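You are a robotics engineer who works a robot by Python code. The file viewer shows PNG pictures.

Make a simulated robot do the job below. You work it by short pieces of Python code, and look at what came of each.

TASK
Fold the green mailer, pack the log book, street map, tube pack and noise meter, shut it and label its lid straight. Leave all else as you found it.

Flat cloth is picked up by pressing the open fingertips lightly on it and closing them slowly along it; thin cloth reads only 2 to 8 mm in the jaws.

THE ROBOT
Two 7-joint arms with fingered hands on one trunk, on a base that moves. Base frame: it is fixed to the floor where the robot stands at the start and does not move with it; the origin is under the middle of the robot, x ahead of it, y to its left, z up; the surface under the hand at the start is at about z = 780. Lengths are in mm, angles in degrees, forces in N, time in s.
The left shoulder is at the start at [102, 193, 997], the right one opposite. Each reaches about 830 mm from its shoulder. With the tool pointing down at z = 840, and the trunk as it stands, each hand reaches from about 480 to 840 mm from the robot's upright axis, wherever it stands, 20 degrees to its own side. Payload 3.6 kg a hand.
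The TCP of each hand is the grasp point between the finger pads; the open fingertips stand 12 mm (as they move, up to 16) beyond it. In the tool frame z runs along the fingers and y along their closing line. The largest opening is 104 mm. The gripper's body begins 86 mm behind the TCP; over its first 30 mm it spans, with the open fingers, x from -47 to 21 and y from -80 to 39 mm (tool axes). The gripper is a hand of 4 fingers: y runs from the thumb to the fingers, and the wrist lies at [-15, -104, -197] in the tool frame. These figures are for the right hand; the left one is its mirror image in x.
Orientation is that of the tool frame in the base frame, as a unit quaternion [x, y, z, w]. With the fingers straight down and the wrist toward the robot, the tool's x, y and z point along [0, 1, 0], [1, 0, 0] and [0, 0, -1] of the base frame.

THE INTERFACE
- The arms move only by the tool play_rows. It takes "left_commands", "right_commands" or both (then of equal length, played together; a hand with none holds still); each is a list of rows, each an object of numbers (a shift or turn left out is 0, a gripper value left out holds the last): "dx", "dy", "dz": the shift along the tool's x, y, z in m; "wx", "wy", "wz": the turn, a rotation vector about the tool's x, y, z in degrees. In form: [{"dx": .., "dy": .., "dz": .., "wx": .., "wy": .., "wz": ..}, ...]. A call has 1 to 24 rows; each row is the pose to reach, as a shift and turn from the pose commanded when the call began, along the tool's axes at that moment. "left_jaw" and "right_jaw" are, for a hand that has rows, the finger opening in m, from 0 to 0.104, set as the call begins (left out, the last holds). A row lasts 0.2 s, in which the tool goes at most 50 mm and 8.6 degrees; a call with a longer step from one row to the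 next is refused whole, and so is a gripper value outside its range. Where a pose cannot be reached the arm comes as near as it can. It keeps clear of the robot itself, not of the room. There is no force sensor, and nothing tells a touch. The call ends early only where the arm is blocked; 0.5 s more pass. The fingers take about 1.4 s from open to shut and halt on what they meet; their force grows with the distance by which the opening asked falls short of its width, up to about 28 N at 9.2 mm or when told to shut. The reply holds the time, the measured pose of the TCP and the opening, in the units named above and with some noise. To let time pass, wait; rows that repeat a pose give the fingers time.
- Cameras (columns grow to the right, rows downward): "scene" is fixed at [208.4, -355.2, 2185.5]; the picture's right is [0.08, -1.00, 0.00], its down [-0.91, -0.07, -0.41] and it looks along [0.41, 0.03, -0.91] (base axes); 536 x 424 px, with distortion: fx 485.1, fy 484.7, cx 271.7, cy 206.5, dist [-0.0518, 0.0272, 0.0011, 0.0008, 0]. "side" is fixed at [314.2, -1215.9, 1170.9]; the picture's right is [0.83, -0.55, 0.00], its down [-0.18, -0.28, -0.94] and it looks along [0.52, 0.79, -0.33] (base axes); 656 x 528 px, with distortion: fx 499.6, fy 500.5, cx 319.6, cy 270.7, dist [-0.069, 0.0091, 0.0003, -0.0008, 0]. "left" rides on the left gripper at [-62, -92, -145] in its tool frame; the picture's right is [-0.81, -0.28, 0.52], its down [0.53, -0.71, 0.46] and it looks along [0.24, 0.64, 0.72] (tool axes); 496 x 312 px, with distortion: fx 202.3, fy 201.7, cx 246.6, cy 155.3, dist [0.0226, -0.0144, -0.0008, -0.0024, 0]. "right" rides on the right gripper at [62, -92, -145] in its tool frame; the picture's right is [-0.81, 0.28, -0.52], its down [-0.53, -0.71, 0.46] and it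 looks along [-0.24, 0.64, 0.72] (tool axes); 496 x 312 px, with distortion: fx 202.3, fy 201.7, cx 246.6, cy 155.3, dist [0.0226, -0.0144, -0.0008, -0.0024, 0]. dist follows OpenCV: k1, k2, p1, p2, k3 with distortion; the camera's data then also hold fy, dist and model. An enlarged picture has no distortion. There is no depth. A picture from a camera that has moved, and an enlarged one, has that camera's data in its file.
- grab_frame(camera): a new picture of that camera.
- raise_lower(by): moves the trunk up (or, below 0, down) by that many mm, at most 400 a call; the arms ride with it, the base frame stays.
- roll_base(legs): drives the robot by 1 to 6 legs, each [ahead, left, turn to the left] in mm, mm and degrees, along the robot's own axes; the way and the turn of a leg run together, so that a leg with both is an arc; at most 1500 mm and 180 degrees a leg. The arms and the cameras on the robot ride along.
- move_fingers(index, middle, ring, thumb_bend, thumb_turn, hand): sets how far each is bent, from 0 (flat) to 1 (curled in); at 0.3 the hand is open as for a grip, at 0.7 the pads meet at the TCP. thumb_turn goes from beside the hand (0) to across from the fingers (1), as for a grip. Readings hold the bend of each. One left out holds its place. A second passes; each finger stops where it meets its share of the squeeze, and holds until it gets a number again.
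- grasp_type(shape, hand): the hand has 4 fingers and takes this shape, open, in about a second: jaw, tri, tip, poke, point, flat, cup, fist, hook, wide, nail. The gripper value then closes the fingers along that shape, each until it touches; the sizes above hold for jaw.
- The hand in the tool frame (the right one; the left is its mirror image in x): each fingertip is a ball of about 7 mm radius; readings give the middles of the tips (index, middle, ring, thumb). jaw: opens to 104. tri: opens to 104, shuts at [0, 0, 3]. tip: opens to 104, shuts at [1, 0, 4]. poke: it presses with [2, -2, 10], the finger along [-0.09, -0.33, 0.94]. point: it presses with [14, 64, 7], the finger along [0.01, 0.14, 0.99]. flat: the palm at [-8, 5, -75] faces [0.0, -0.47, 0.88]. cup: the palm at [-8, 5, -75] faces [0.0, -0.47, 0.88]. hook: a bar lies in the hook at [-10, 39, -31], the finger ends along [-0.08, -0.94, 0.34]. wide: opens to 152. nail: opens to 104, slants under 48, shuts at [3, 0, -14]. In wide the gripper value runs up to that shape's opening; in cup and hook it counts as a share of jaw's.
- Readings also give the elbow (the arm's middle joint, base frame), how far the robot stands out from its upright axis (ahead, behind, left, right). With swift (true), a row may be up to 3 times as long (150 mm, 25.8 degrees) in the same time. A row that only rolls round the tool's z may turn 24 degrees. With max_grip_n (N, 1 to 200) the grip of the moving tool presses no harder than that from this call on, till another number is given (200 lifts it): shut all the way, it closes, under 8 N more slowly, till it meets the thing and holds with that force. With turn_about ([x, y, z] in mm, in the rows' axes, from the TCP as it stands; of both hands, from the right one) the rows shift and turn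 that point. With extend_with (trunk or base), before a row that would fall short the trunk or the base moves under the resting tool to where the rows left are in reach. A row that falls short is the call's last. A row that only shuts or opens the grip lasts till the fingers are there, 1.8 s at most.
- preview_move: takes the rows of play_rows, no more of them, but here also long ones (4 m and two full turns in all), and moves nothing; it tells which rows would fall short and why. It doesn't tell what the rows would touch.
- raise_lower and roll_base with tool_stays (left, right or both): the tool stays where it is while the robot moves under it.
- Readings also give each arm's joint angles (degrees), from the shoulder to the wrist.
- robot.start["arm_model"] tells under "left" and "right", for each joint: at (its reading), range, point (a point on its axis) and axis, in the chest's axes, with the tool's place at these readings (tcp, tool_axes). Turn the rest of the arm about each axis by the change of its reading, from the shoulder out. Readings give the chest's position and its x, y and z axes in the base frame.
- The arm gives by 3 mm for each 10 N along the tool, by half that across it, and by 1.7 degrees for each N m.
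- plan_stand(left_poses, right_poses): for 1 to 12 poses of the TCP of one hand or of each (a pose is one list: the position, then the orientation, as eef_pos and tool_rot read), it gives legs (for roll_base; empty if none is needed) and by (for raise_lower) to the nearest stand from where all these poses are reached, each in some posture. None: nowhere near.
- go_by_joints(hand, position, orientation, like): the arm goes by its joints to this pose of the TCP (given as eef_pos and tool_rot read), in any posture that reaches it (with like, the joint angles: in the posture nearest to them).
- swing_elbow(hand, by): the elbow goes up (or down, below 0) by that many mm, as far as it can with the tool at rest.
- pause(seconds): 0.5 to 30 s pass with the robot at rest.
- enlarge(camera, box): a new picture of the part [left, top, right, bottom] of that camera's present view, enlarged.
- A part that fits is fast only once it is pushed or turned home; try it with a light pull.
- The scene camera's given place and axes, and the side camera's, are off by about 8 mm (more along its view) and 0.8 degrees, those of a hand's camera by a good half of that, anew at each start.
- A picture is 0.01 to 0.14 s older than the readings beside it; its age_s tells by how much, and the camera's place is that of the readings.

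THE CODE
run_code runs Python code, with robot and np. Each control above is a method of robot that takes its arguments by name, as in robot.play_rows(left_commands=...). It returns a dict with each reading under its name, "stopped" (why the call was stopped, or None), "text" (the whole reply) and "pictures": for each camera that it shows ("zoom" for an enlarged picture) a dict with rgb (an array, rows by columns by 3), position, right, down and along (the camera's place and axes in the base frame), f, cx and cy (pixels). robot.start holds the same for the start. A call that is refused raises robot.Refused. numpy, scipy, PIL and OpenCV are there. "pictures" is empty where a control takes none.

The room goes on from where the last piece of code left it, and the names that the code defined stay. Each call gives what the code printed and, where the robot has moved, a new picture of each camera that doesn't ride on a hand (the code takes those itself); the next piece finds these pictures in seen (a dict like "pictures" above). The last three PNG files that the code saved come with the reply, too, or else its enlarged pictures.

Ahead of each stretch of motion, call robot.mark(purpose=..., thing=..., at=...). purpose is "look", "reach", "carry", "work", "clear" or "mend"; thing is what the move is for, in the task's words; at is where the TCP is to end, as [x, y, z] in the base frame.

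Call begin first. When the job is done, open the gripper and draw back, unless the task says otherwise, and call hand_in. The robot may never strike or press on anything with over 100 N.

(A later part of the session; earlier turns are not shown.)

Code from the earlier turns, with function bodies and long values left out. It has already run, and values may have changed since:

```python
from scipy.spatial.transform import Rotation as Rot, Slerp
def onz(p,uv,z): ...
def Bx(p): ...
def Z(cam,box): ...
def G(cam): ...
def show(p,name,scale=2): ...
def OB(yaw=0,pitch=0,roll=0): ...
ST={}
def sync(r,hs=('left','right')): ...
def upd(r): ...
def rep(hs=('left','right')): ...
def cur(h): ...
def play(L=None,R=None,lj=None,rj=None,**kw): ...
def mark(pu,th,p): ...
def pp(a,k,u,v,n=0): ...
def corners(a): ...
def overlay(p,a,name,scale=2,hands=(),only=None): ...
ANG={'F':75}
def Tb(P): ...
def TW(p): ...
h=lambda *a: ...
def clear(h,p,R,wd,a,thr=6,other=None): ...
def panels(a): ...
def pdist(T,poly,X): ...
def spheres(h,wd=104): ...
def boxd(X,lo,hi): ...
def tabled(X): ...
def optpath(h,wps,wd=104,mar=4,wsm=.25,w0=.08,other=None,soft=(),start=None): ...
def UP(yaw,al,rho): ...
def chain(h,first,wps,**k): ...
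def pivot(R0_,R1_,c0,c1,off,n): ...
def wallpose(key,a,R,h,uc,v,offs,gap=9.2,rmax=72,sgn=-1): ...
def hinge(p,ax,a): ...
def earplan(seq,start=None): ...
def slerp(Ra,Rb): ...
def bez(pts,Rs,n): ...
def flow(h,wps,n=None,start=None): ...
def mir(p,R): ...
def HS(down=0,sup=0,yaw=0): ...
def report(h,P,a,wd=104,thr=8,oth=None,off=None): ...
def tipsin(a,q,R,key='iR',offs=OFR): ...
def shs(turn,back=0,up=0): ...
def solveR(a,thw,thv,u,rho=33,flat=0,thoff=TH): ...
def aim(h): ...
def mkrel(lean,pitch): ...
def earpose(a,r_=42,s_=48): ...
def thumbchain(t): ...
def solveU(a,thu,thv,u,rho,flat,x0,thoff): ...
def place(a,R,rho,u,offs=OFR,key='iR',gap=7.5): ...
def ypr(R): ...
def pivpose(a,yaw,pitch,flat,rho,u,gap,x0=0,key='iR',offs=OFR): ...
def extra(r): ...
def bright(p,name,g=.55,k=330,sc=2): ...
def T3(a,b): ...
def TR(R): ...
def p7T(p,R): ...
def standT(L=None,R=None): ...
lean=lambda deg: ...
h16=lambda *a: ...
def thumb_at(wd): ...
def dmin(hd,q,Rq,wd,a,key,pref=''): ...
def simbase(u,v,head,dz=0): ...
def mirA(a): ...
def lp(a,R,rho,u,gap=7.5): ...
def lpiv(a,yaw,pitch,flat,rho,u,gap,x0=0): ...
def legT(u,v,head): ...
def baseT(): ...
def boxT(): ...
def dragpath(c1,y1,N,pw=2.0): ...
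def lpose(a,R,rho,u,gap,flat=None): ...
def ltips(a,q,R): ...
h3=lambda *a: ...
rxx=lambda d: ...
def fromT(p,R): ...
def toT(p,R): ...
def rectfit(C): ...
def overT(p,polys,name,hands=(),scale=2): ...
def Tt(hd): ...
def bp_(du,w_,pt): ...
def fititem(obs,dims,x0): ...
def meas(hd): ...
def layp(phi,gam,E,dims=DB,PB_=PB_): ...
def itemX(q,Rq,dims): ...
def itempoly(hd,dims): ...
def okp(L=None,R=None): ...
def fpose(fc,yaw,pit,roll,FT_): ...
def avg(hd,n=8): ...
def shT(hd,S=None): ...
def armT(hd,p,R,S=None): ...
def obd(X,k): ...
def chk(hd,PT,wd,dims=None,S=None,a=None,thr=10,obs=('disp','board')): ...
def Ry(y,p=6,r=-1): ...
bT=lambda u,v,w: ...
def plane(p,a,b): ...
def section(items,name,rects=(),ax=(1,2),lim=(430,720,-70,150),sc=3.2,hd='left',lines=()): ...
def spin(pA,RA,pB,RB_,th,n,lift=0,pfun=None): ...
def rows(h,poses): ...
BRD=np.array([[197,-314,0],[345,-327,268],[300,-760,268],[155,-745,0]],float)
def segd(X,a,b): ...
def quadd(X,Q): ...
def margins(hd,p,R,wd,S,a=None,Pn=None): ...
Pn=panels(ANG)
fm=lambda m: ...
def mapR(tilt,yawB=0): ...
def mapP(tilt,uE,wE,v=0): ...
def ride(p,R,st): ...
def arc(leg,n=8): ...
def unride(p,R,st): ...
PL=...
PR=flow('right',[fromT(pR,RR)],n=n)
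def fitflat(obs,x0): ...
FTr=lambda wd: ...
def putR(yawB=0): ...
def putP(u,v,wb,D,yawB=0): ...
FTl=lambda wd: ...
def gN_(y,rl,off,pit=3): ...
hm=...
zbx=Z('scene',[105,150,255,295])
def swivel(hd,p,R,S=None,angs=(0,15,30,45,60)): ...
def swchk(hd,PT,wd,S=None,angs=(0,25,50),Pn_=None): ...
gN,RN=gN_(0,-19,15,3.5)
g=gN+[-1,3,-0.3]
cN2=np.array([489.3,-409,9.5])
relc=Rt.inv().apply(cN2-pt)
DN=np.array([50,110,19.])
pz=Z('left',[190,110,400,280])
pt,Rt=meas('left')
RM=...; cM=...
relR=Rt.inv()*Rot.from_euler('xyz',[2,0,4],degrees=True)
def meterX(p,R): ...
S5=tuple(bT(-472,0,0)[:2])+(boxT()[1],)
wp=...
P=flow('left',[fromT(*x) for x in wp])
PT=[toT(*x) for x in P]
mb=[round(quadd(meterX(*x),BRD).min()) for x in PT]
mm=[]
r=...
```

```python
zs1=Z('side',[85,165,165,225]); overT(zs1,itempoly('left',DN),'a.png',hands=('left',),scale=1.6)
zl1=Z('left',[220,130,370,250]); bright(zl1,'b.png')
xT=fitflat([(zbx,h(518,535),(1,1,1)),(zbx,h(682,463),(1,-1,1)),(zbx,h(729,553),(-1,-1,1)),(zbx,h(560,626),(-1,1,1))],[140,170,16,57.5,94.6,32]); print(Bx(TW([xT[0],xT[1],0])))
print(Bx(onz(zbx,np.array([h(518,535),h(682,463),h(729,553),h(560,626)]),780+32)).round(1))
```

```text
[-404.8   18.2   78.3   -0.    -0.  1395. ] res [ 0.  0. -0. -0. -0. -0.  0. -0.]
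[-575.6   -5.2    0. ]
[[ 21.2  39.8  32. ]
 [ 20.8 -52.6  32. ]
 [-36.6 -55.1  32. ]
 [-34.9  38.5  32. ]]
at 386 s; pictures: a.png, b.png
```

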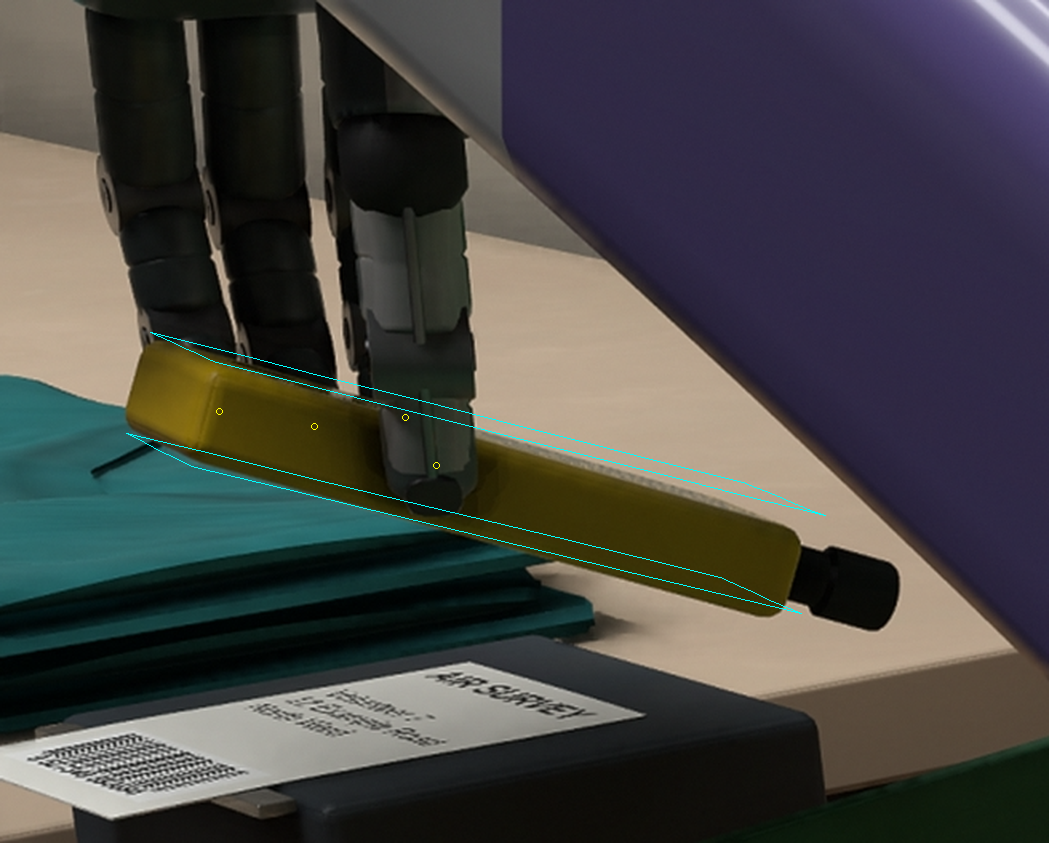

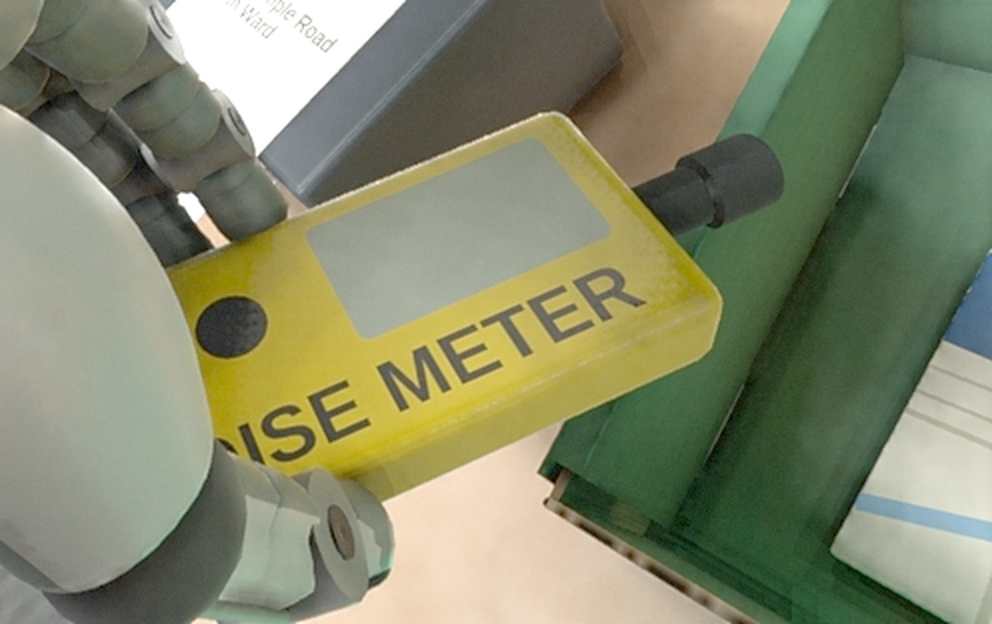

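```python
relc=relc+meas('left')[1].inv().apply([0,0,-1.5])
pE,RE=putP(-7.4,-2,32,DN); print(Bx(TW(pE)),fromT(pE,RE)[1].apply([0,0,1]))
wp=[(bT(-45,75,158),OB(42,0,-8)),(bT(-12,20,115),OB(17,2,-18)),(pE+[0,0,10],RE)]
P=flow('left',[fromT(*x) for x in wp]); PT=[toT(*x) for x in P]; chk('left',PT+[(pE,RE)],66,np.array([50,170,19.]),thr=12); okp(L=P)
PNOISE=P
for k in('lid','dL','dR','tuck','oR','iR','sR','F','B'): print(k,corners(ANG)[k].round(1).tolist())
```

```text
[-5.2 14.4 48.6] [ 0.  -0.4 -0.9]
0 [ 36. 282. 165.] D277 q6 144 el [-121.  386.  163.] 
1 [ 50. 270. 164.] D278 q6 138 el [-122.  385.  162.] 
2 [ 64. 258. 162.] D278 q6 132 el [-124.  386.  160.] 
3 [ 77. 246. 159.] D280 q6 126 el [-128.  388.  159.] 
4 [ 90. 234. 156.] D283 q6 119 el [-133.  392.  158.] 
5 [104. 221. 149.] D289 q6 111 el [-140.  397.  155.] 
6 [116. 208. 138.] D299 q6 101 el [-151.  401.  151.] 
7 [127. 198. 123.] D309 q6 91 el [-165.  408.  147.] 
8 [134. 194. 100.] D322 q6 81 el [-184.  413.  141.] 
9 [139. 193.  59.] D344 q6 68 el [-210.  416.  133.] 
10 [139. 193.  49.] D349 q6 66 el [-214.  415.  131.] 
['every row is in reach']
lid [[81.0, -115.0, 77.2], [90.0, -115.0, 231.4], [90.0, 115.0, 231.4], [81.0, 115.0, 77.2]]
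dL [[81.2, 115.0, 79.7], [81.4, 127.0, 82.7], [81.8, 141.0, 90.6], [83.1, 161.0, 112.6], [85.0, 180.0, 144.6], [88.3, 180.0, 201.5], [89.6, 115.0, 224.4]]
dR [[81.2, -115.0, 79.7], [81.4, -127.0, 82.7], [81.8, -141.0, 90.6], [83.1, -161.0, 112.6], [85.0, -180.0, 144.6], [88.3, -180.0, 201.5], [89.6, -115.0, 224.4]]
tuck [[90.0, -110.0, 231.4], [93.1, -110.0, 284.3], [93.7, -105.0, 295.3], [94.0, -93.0, 300.3], [94.0, 93.0, 300.3], [93.7, 105.0, 295.3], [93.1, 110.0, 284.3], [90.0, 110.0, 231.4]]
oR [[-80.5, -126.5, 1.7], [80.5, -126.5, 1.7], [80.5, -126.5, 76.7], [-80.5, -126.5, 76.7]]
iR [[-76.0, -119.7, 76.7], [76.0, -119.7, 76.7], [73.3, -119.7, 4.4], [-73.3, -119.7, 4.4]]
sR [[-76.0, -126.5, 76.7], [76.0, -126.5, 76.7], [76.0, -119.7, 76.7], [-76.0, -119.7, 76.7]]
F [[-84.5, -123.3, 77.5], [-79.0, -123.3, 1.7], [-79.0, 123.3, 1.7], [-84.5, 123.3, 77.5]]
B [[79.0, -123.3, 1.7], [81.0, -123.3, 77.2], [81.0, 123.3, 77.2], [79.0, 123.3, 1.7]]
at 386 s; pictures: scene, side
```

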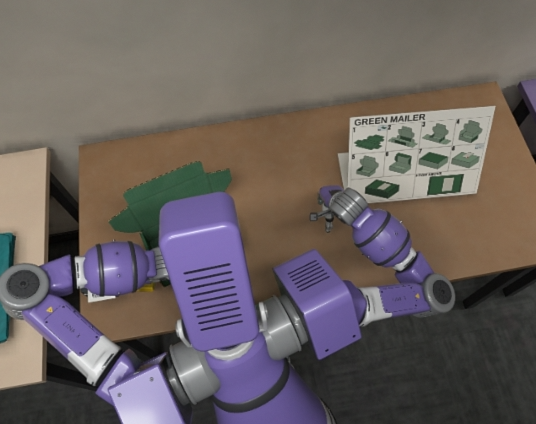

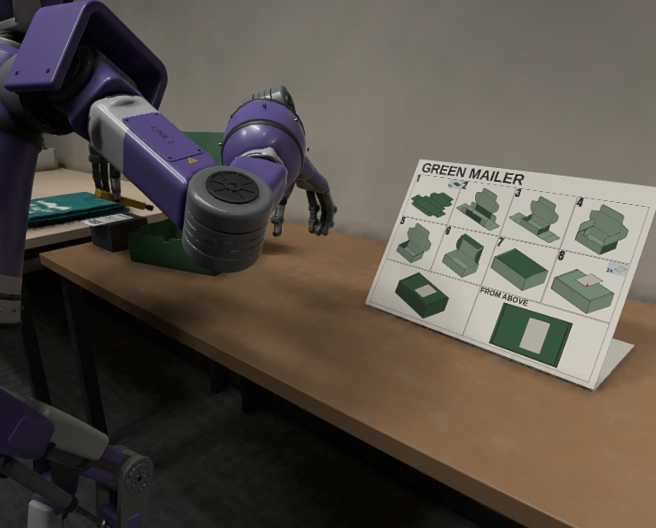

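```python
mark('carry','noise meter',fromT(pE,RE)[0]); r=play(L=PNOISE); extra(r); Tt('left'); print(PT[-1][0])
TPB=[np.array([bT(21,40,w),bT(21,-54,w),bT(-36,-55,w),bT(-35,39,w)]) for w in(32,)]
pl=G('left'); overT(pl,itempoly('left',DN)+TPB,'c.png',hands=('left',))
```

```text
left TCP table [140.2 192.3  60.2] tips [[167.8, 190.7, 60.7], [164.0, 206.0, 54.1], [161.6, 222.0, 52.5], [107.9, 184.9, 55.7]] w 40.0 elbow [-78. 486. 376.] q [ 118.   35. -123.  122.   19.  -52.  123.]
[138.6 192.5  58.6]
at 390 s; pictures: scene, side, c.png
```

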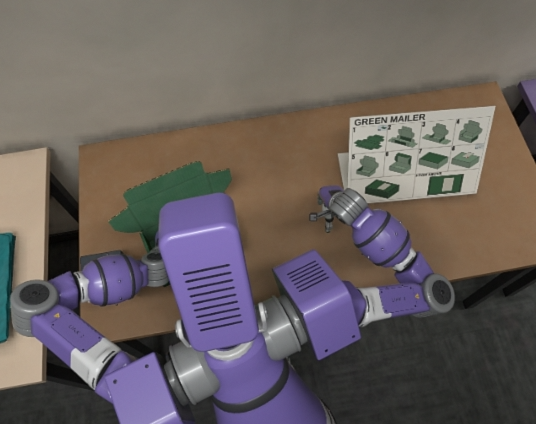

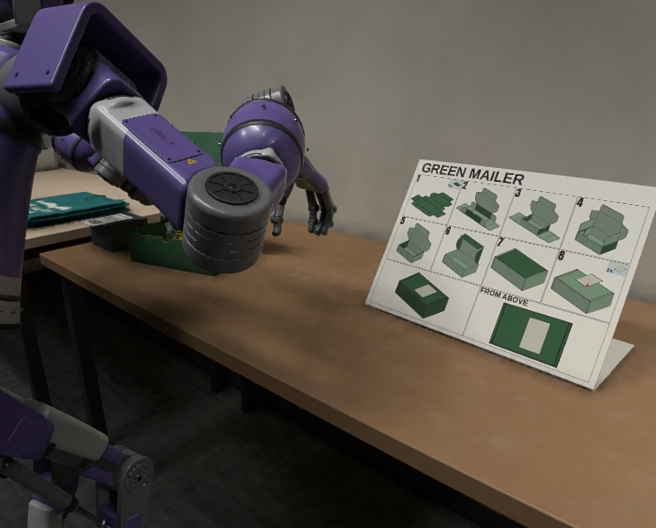

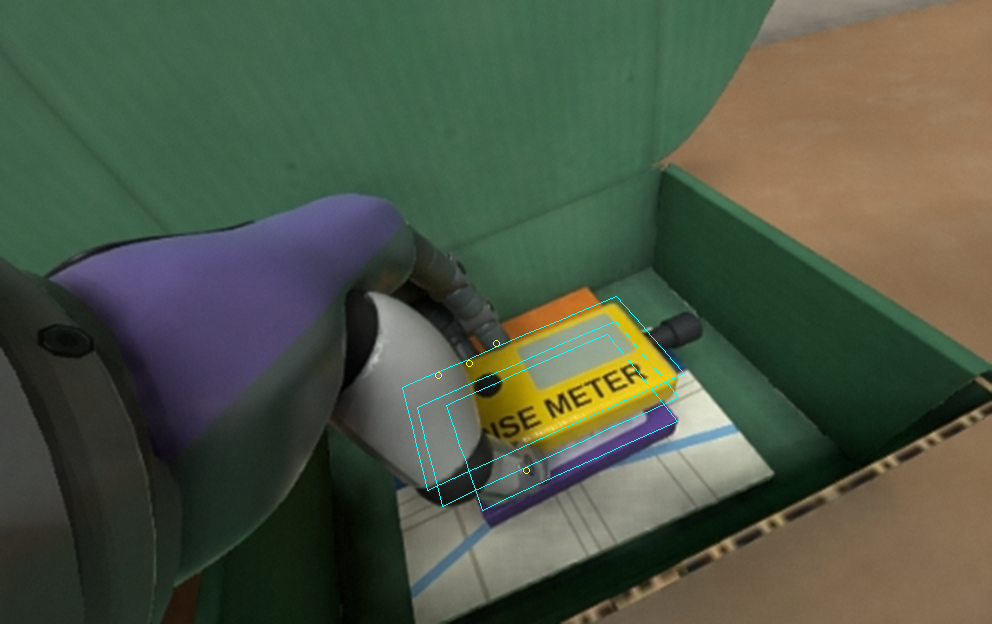

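```python
P=[fromT(pE+[-1,0,2],RE),fromT(pE+[-1,0,-2.5],RE)]
r=play(L=P); extra(r); Tt('left')
mark('clear','noise meter',P[-1][0]); r=play(L=P[-1:],lj=66,max_grip_n=200); extra(r); Tt('left')
pl=G('left'); overT(pl,itempoly('left',DN)+TPB,'c.png',hands=('left',)); overlay(pl,ANG,'d.png')
pr=G('right'); overlay(pr,ANG,'e.png')
```

```text
left TCP table [137.  192.3  48.8] tips [[164.6, 190.6, 49.4], [160.9, 205.9, 42.8], [158.5, 222.0, 41.0], [104.5, 183.2, 44.8]] w 40.0 elbow [-83. 486. 366.] q [ 116.   35. -123.  121.   16.  -52.  124.]
left TCP table [137.  193.3  46.5] tips [[177.4, 194.6, 47.5], [174.9, 209.9, 41.3], [171.4, 225.7, 38.8], [96.4, 184.4, 41.2]] w 67.1 elbow [-83. 485. 361.] q [ 116.   35. -123.  121.   16.  -52.  124.]
at 392 s; pictures: scene, side, c.png, d.png, e.png
```

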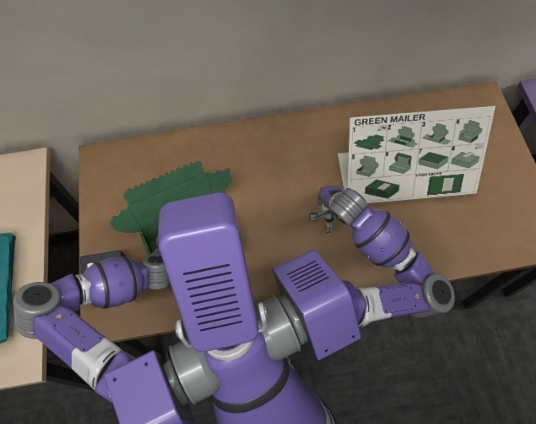

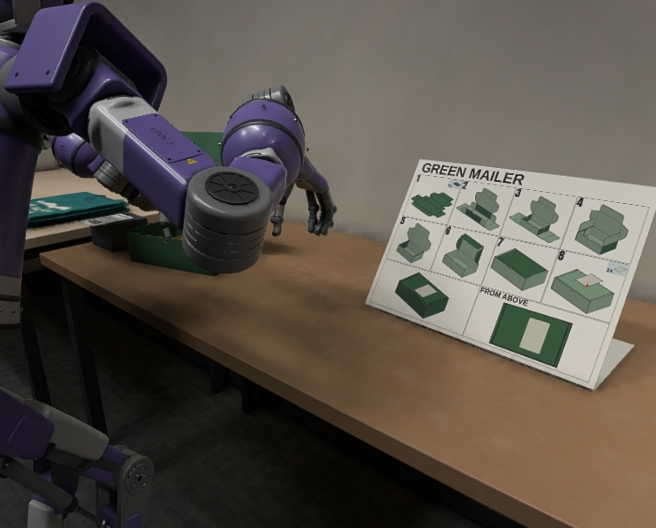

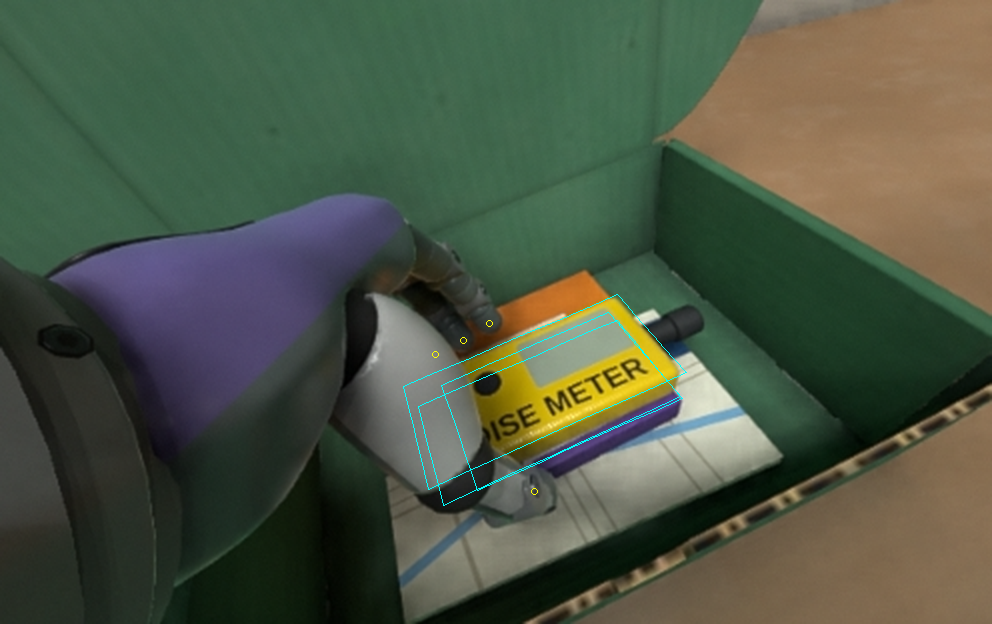

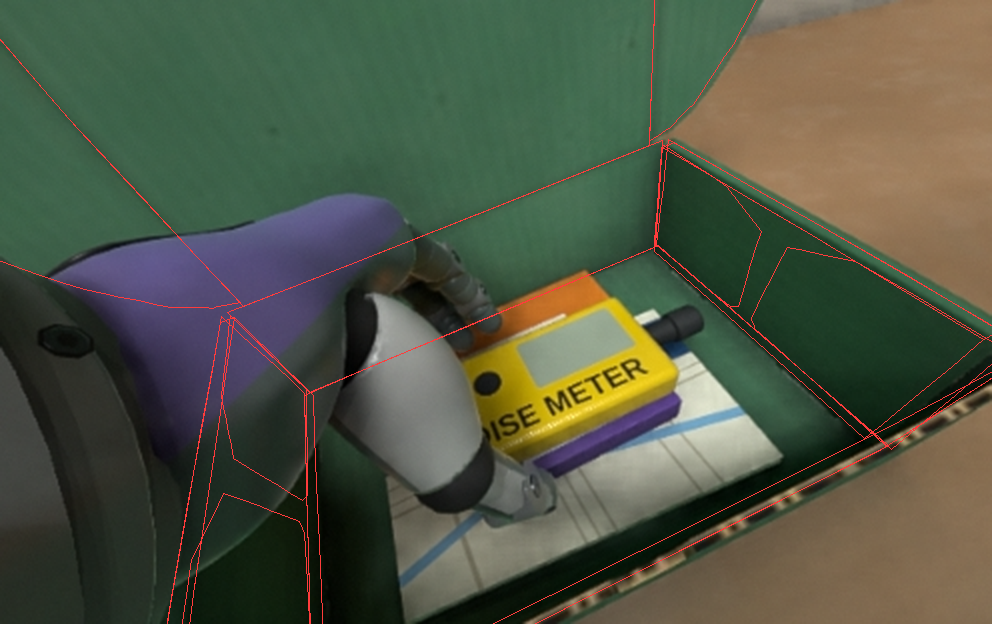

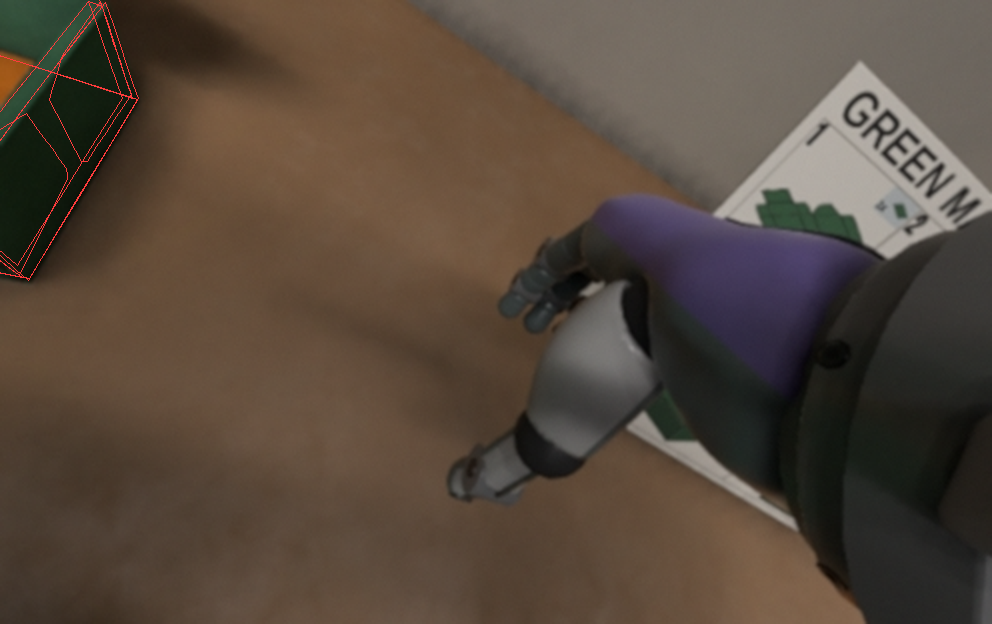

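```python
def A_(**k): a=dict(ANG); a.update(k); return a
def lidang(phi): return 180-ANG['B']-phi
def Cpose(hd,a,r=100,d=52,wd=49,gap=8.5,yl=(0,-.29,-.96),zl=(-.57,-.78,.24)):
    "thumb on the outer face of the dust flap; hand rigid with the lid"
    T=panels(a)['lid'][0][:3,:3]; y=np.array(yl,float); y/=np.linalg.norm(y); z=np.array(zl,float); z-=(z@y)*y; z/=np.linalg.norm(z)
    R=Rot.from_matrix(T@np.c_[np.cross(y,z),y,z]); aa=dict(a); aa['dL']=a.get('dL' if hd=='left' else 'dR',0)
    c=pp(aa,'dL',154.5+r,115+d,-gap); p=c-R.apply(FTl(wd)[3])
    return (p,R) if hd=='left' else mir(p,R)
def inlid(a,X): T=panels(a)['lid'][0]; return (np.linalg.inv(T)@np.c_[X,np.ones(len(X))].T).T[:,:3]-[154.5,0,0]
FTh=lambda hd,wd:FTl(wd) if hd=='left' else FTr(wd)
for th in (0,30,60,90,108):
    a=A_(dR=th); q,Rq=Cpose('right',a); print(th,q.round(),inlid(a,q+Rq.apply(FTr(49))).round().tolist(),clear('right',q,Rq,49,a,3),fm(margins('right',*toT(q,Rq),49,ST,a=a)))
for phi in (75,60,45,38,33):
    a=A_(dR=108,dL=108,lid=lidang(phi))
    for hd in('right','left'):
        q,Rq=Cpose(hd,a); print(phi,hd,q.round(),clear(hd,q,Rq,49,a,12),fm(margins(hd,*toT(q,Rq),49,ST,a=a)))
print(Bx(TW(shT('left')[0])),Bx(TW(shT('right')[0])))
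```

```text
0 [ 127. -160.  176.] [[104.0, -145.0, -69.0], [90.0, -154.0, -71.0], [79.0, -166.0, -75.0], [100.0, -167.0, -8.0]] dR/th0:-1 D 525 q6 70 box 46 board 110 tab 173 disp 432
30 [ 100. -157.  178.] [[104.0, -142.0, -41.0], [90.0, -151.0, -44.0], [79.0, -163.0, -48.0], [100.0, -164.0, 19.0]] dR/th0:-3 D 499 q6 69 box 53 board 114 tab 160 disp 426
60 [  78. -142.  179.] [[104.0, -126.0, -19.0], [90.0, -135.0, -22.0], [79.0, -147.0, -26.0], [100.0, -148.0, 41.0]] dR/th0:-3 D 473 q6 68 box 60 board 127 tab 150 disp 409
90 [  66. -117.  180.] [[104.0, -101.0, -8.0], [90.0, -110.0, -11.0], [79.0, -122.0, -15.0], [100.0, -124.0, 52.0]] lid/ix0:-2 dR/th0:-3 D 455 q6 65 box 48 board 144 tab 143 disp 385
108 [  66. -100.  180.] [[104.0, -85.0, -8.0], [90.0, -94.0, -11.0], [79.0, -106.0, -15.0], [100.0, -107.0, 52.0]] lid/ix0:-2 dR/th0:-3 D 451 q6 64 box 32 board 154 tab 141 disp 370
75 right [  35. -100.  170.] lid/ix0:-2 dR/th0:-3 D 402 q6 50 box 32 board 165 tab 117 disp 369
75 left [ 35. 100. 170.] lid/ix0:-2 dL/th0:-3 D 402 q6 50 box 32 board 672 tab 116 disp 94
60 right [  12. -100.  155.] lid/ix0:-2 dR/th0:-3 D 380 q6 39 box 32 board 174 tab 104 disp 369
60 left [ 12. 100. 155.] lid/ix0:-2 dL/th0:-3 D 380 q6 38 box 32 board 667 tab 103 disp 91
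45 right [  -5. -100.  134.] lid/ix0:-2 dR/th0:-3 D 380 q6 31 box 32 board 179 tab 95 disp 368
45 left [ -5. 100. 134.] lid/ix0:-2 dL/th0:-3 D 379 q6 30 box 32 board 662 tab 94 disp 52
38 right [ -12. -100.  123.] lid/ix0:-2 dR/th0:-3 D 387 q6 31 box 32 board 178 tab 79 disp 368
38 left [-12. 100. 123.] lid/ix0:-2 dL/th0:-3 D 386 q6 30 box 32 board 659 tab 78 disp 33
33 right [ -15. -100.  115.] lid/ix0:-2 eFR/th0:8 dR/th0:-3 oR/th0:9 sR/th0:6 iR/th0:6 D 395 q6 33 box 32 board 176 tab 67 disp 367
33 left [-15. 100. 115.] lid/ix0:-2 eFL/th0:9 dL/th0:-3 oL/th0:9 sL/th0:6 iL/th0:6 D 394 q6 32 box 32 board 657 tab 66 disp 19
[-405.1  196.9  390.3] [-403.4 -188.3  390.3]
at 392 s; pictures: none, as the robot has not moved
```

```python
qL,RL=cur('left'); RLs=OB(0,0,-20)
for u in (14,18,22,26): print(u,round(dmin('left',np.array([u,10,165.]),RLs,66,ANG,'lid'),1))
q0,Rq0=Cpose('right',A_(dR=0),wd=51,gap=13)
wpR=[(q0+[-130,-105,-5],slerp(cur('right')[1],Rq0,.6)),(q0+[-30,-62,2],Rq0),(q0+[6,-42,0],Rq0),(q0,Rq0)]
PR=flow('right',wpR); print(len(PR))
PL=flow('left',[(qL+[0,8,45],RL),(np.array([4,14,140.]),RLs),(np.array([22,10,165.]),RLs)],n=7)
chk('right',[toT(*x) for x in PR],56,thr=12); chk('left',[toT(*x) for x in PL],66,thr=12); okp(L=PL,R=PR)
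```

```text
14 15.9
18 11.9
22 7.9
26 3.9
Traceback (most recent call last):
  File "code256", line 4, in <module>
    wpR=[(q0+[-130,-105,-5],slerp(cur('right')[1],Rq0,.6)),(q0+[-30,-62,2],Rq0),(q0+[6,-42,0],Rq0),(q0,Rq0)]
                            ~~~~~^^^^^^^^^^^^^^^^^^^^^^^^
TypeError: slerp() takes 2 positional arguments but 3 were given
at 392 s; pictures: none, as the robot has not moved
```

```python
def sl2(Ra,Rb,t): return Slerp([0,1],Rot.concatenate([Ra,Rb]))(t)
wpR=[(q0+[-130,-105,-5],sl2(cur('right')[1],Rq0,.6)),(q0+[-30,-62,2],Rq0),(q0+[6,-42,0],Rq0),(q0,Rq0)]
PR=flow('right',wpR); print(len(PR))
PL=flow('left',[(qL+[0,8,45],RL),(np.array([6,14,140.]),RLs),(np.array([25,10,165.]),RLs)],n=7)
chk('right',[toT(*x) for x in PR],56,thr=12); chk('left',[toT(*x) for x in PL],66,thr=12); okp(L=PL,R=PR)
```

```text
11
0 [ 132. -184.  155.] D279 q6 99 el [-139. -344.  185.] 
1 [ 152. -155.  159.] D302 q6 96 el [-116. -344.  191.] 
2 [ 173. -128.  164.] D328 q6 91 el [ -95. -340.  196.] 
3 [ 194. -103.  167.] D357 q6 87 el [ -74. -335.  201.]  arm-board:39
4 [216. -80. 170.] D388 q6 83 el [ -53. -327.  206.]  arm-board:17
5 [239. -59. 173.] D423 q6 79 el [ -32. -317.  212.]  arm-board:1
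6 [263. -40. 176.] D459 q6 77 el [  -9. -304.  219.]  arm-board:-4
7 [288. -21. 177.] D497 q6 76 el [  16. -286.  228.]  arm-board:5
8 [315.   1. 178.] D532 q6 76 el [  44. -259.  240.]  arm-board:24
9 [335.  27. 176.] D548 q6 74 el [  63. -236.  249.] 
10 [318.  62. 176.] D530 q6 70 el [  58. -232.  237.] dR/th0:1
0 [136. 197.  64.] D340 q6 69 el [-210.  420.  134.] 
1 [136. 200.  82.] D331 q6 72 el [-204.  424.  138.] 
2 [136. 200. 100.] D325 q6 77 el [-191.  424.  143.] 
3 [141. 198. 118.] D325 q6 82 el [-172.  421.  151.] 
4 [148. 196. 136.] D329 q6 87 el [-151.  418.  160.] 
5 [156. 195. 151.] D335 q6 89 el [-135.  417.  170.] 
6 [169. 197. 165.] D346 q6 89 el [-121.  417.  181.] lid/md2:5
['every row is in reach']
at 392 s; pictures: scene, side
```

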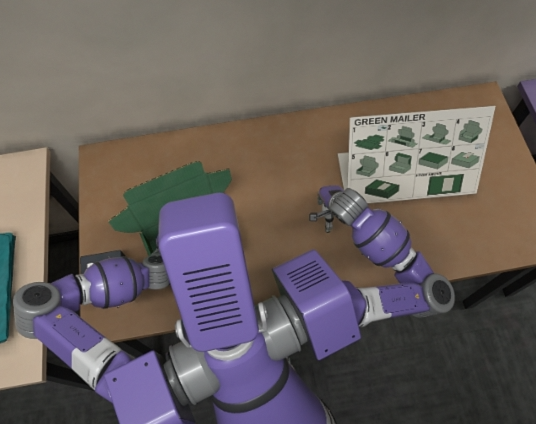

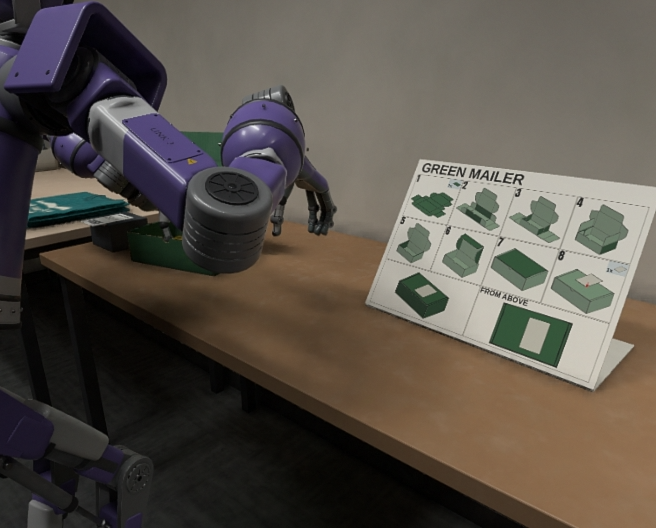

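```python
mb=[]
for x in PR:
    p,R=toT(*x); sp,nm=spheres('right',56); d=(quadd(p+R.apply(sp[:,:3]),BRD)-sp[:,3]).min()
    for el,ball,wr in swivel('right',p,R,None,(0,25,50)): d=min(d,(quadd(np.array([el,el*.7+wr*.3,ball]),BRD)-[62,55,72]).min())
    mb.append(round(d))
print(mb)
if min(mb)>20:
    mark('reach','dust flaps',PR[-1][0]); r=play(L=PL,R=PR,rj=51); extra(r); rep()
    pr=G('right'); overlay(pr,ANG,'c.png',hands=('right','left')); pl=G('left'); overlay(pl,ANG,'d.png',hands=('right','left'))
    pz2=Z('scene',[170,130,300,260]); overlay(pz2,ANG,'e.png',hands=('right','left'))
```

```text
[135, 147, 155, 161, 158, 130, 102, 82, 75, 83, 106]
left tcp [ 24.    8.9 168. ] err [-1.  -1.1  3. ] rot err [ 0.1 -0.1 -0.3] w 67.1 jaw q [ 136.   34. -119.  122.   48.  -52.  114.] el [-142.  349.  461.]
   tips [[63.9, 2.0, 166.4], [64.7, 16.7, 160.7], [63.7, 33.9, 158.4], [-17.2, 7.7, 165.5]]
right tcp [ 132.2 -161.3  176.7] err [-0.1 -1.4  0.8] rot err [ 0.2  0.1 -0. ] w 50.5 wide q [ 73.  34. -21.  68.  94. -74.   9.] el [-197. -356.  225.]
   tips [[160.9, -145.5, 177.5], [163.9, -154.5, 163.2], [167.8, -167.3, 151.4], [99.8, -168.4, 176.6]]
t 395.7 base [293.6, -292.9, 31.0] chest [-422.     3.   400.7]
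at 396 s; pictures: scene, side, c.png, d.png, e.png
```

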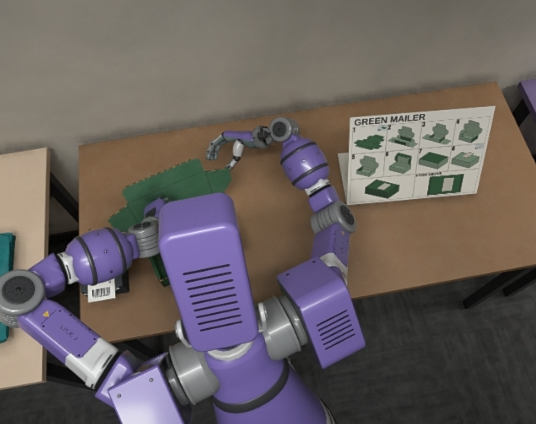

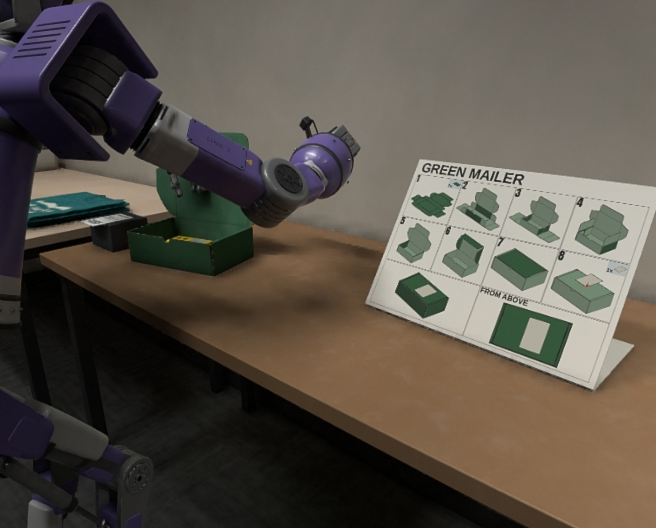

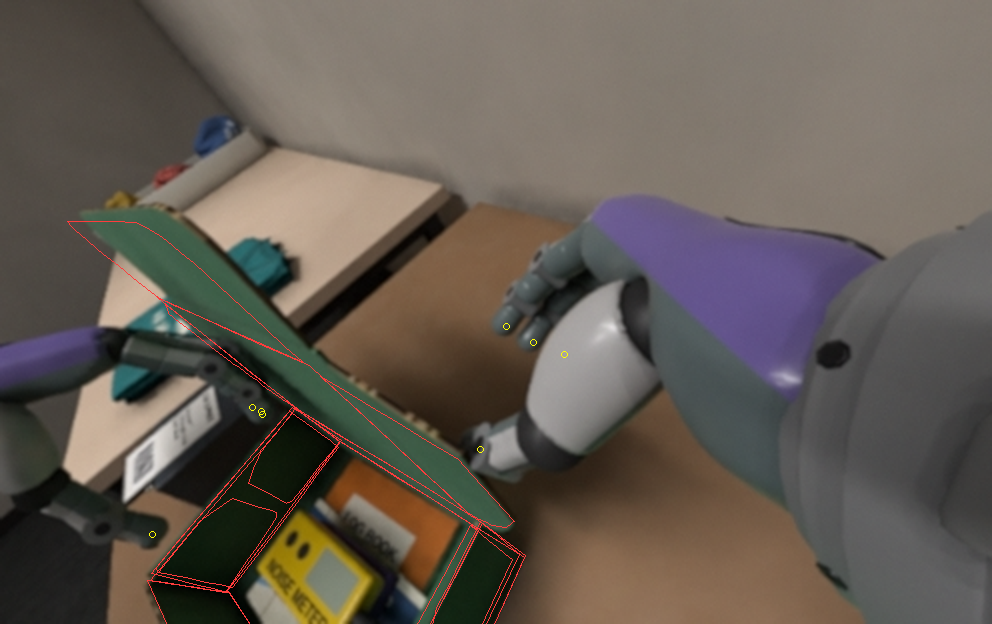

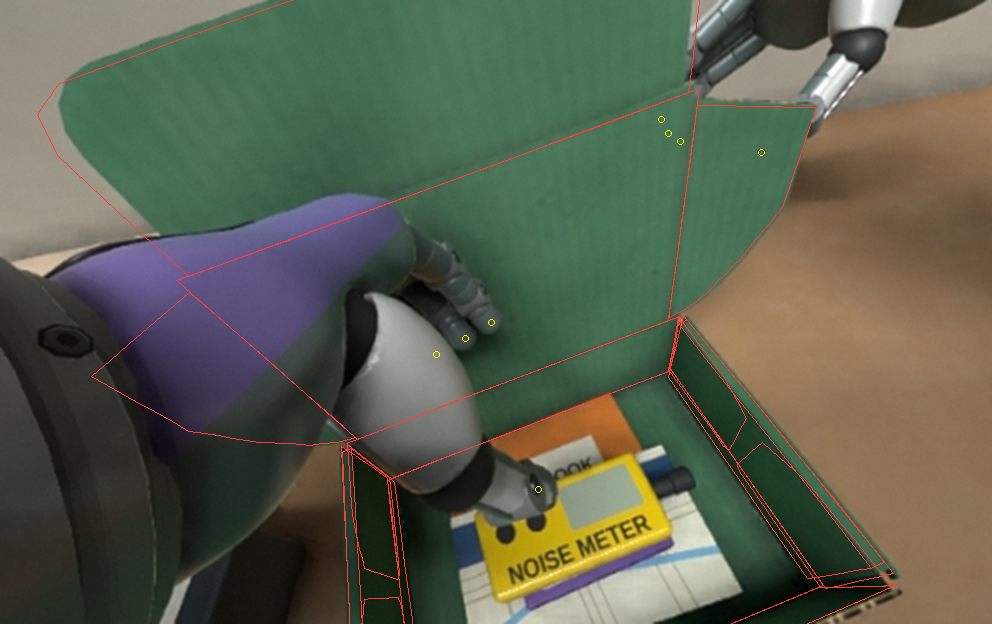

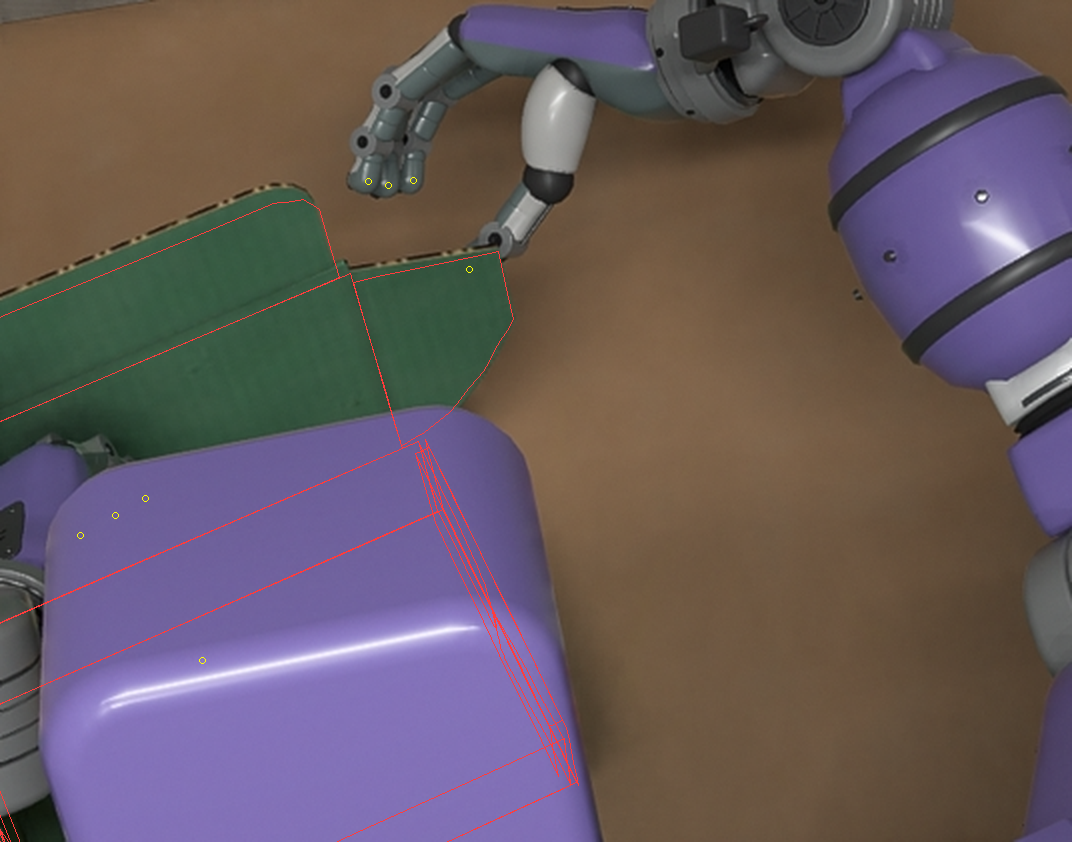

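```python
PR=[Cpose('right',A_(dR=th),wd=51,d=51) for th in (4,16,30,45,60,75,88,99,107)]
qL,RL=cur('left'); PL=[(qL,RL)]*6+[(qL+[-2,0,0],RL),(qL+[-5,0,0],RL),(qL+[-8,0,0],RL)]
if okp(L=PL,R=PR):
    mark('work','dust flaps',PR[-1][0]); r=play(L=PL,R=PR); extra(r); rep()
    a=A_(dR=107)
    pr=G('right'); overlay(pr,a,'c.png',hands=('right',)); pl=G('left'); overlay(pl,a,'d.png',hands=('right',))
    pz2=Z('scene',[100,130,280,280]); overlay(pz2,a,'e.png',hands=('right',))
```

```text
['every row is in reach']
left tcp [ 16.7  10.2 166.7] err [-0.3  0.2  1.7] rot err [ 0.2 -0.1 -0.1] w 66.7 jaw q [ 135.   34. -119.  123.   46.  -53.  115.] el [-142.  352.  459.]
   tips [[56.6, 3.4, 165.1], [58.2, 19.2, 159.7], [56.4, 35.3, 157.1], [-24.5, 8.9, 164.2]]
right tcp [  68.6 -100.9  180.4] err [0.5 0.3 0.8] rot err [ 0.1 -0.   0.1] w 53.8 wide q [ 61.  38. -22.  93.  90. -66.  24.] el [-240. -372.  197.]
   tips [[97.3, -85.0, 181.3], [100.3, -93.9, 167.0], [104.2, -106.8, 155.2], [34.5, -107.4, 180.0]]
t 398.0 base [293.6, -292.9, 31.0] chest [-421.7    4.4  402.4]
at 398 s; pictures: scene, side, c.png, d.png, e.png
```

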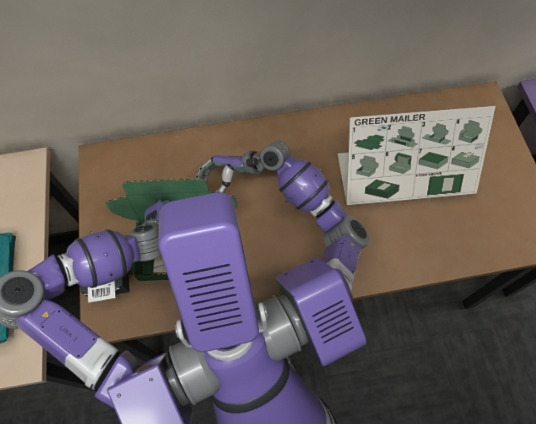

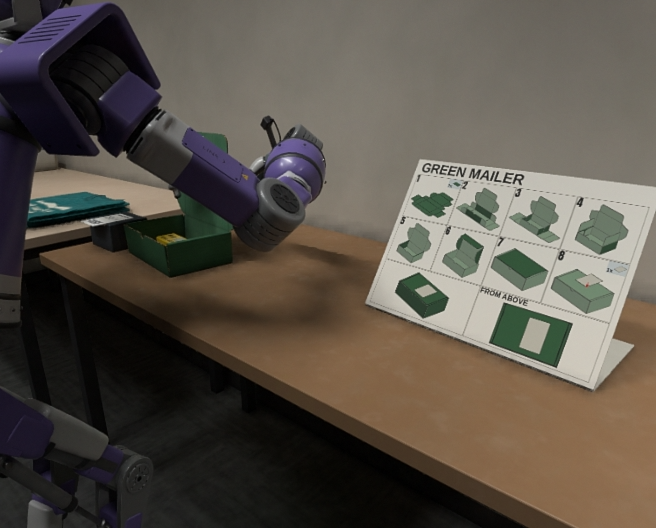

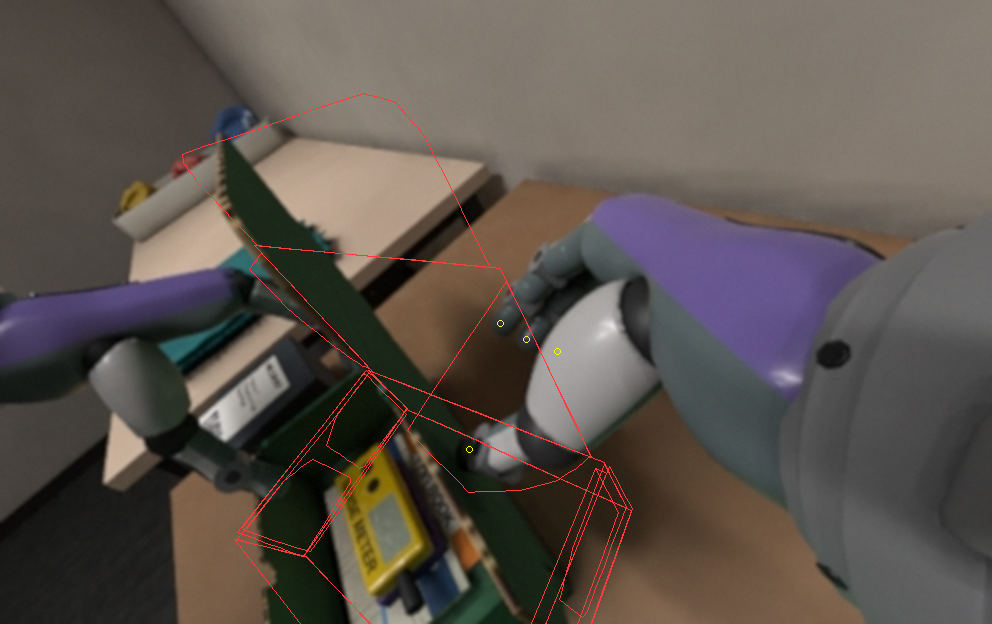

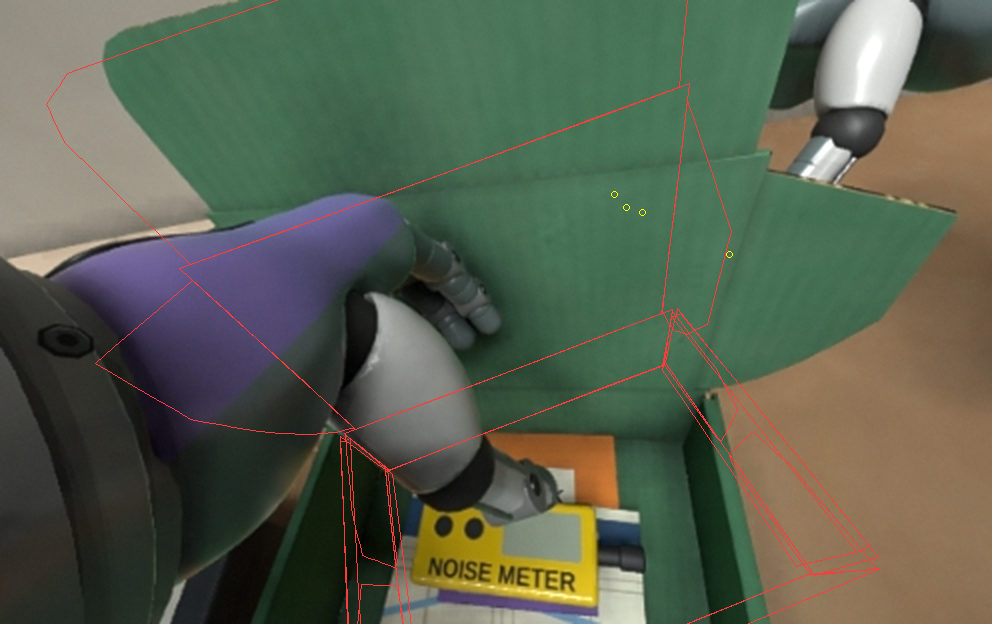

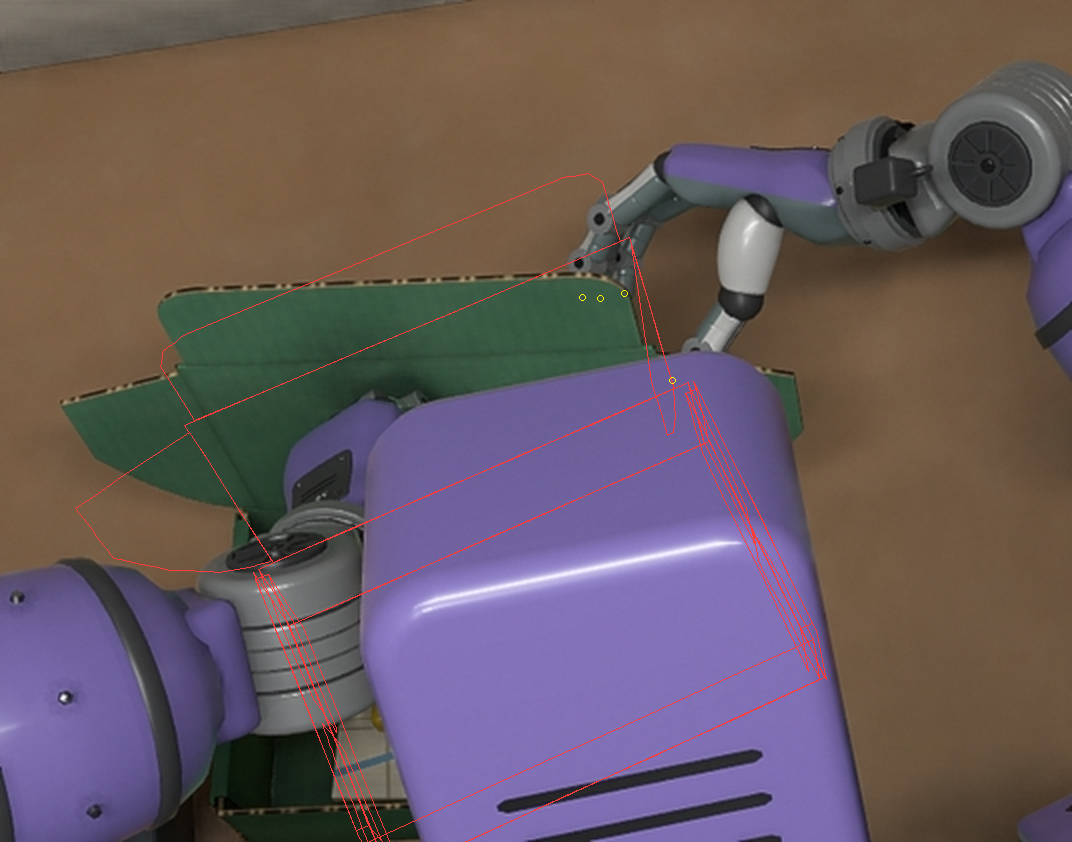

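```python
zs=Z('side',[100,120,260,290]); show(zs,'a.png',1.6); show(pz2,'b.png'); pl=G('left'); show(pl,'c.png')
```

```text
at 398 s; pictures: a.png, b.png, c.png
```

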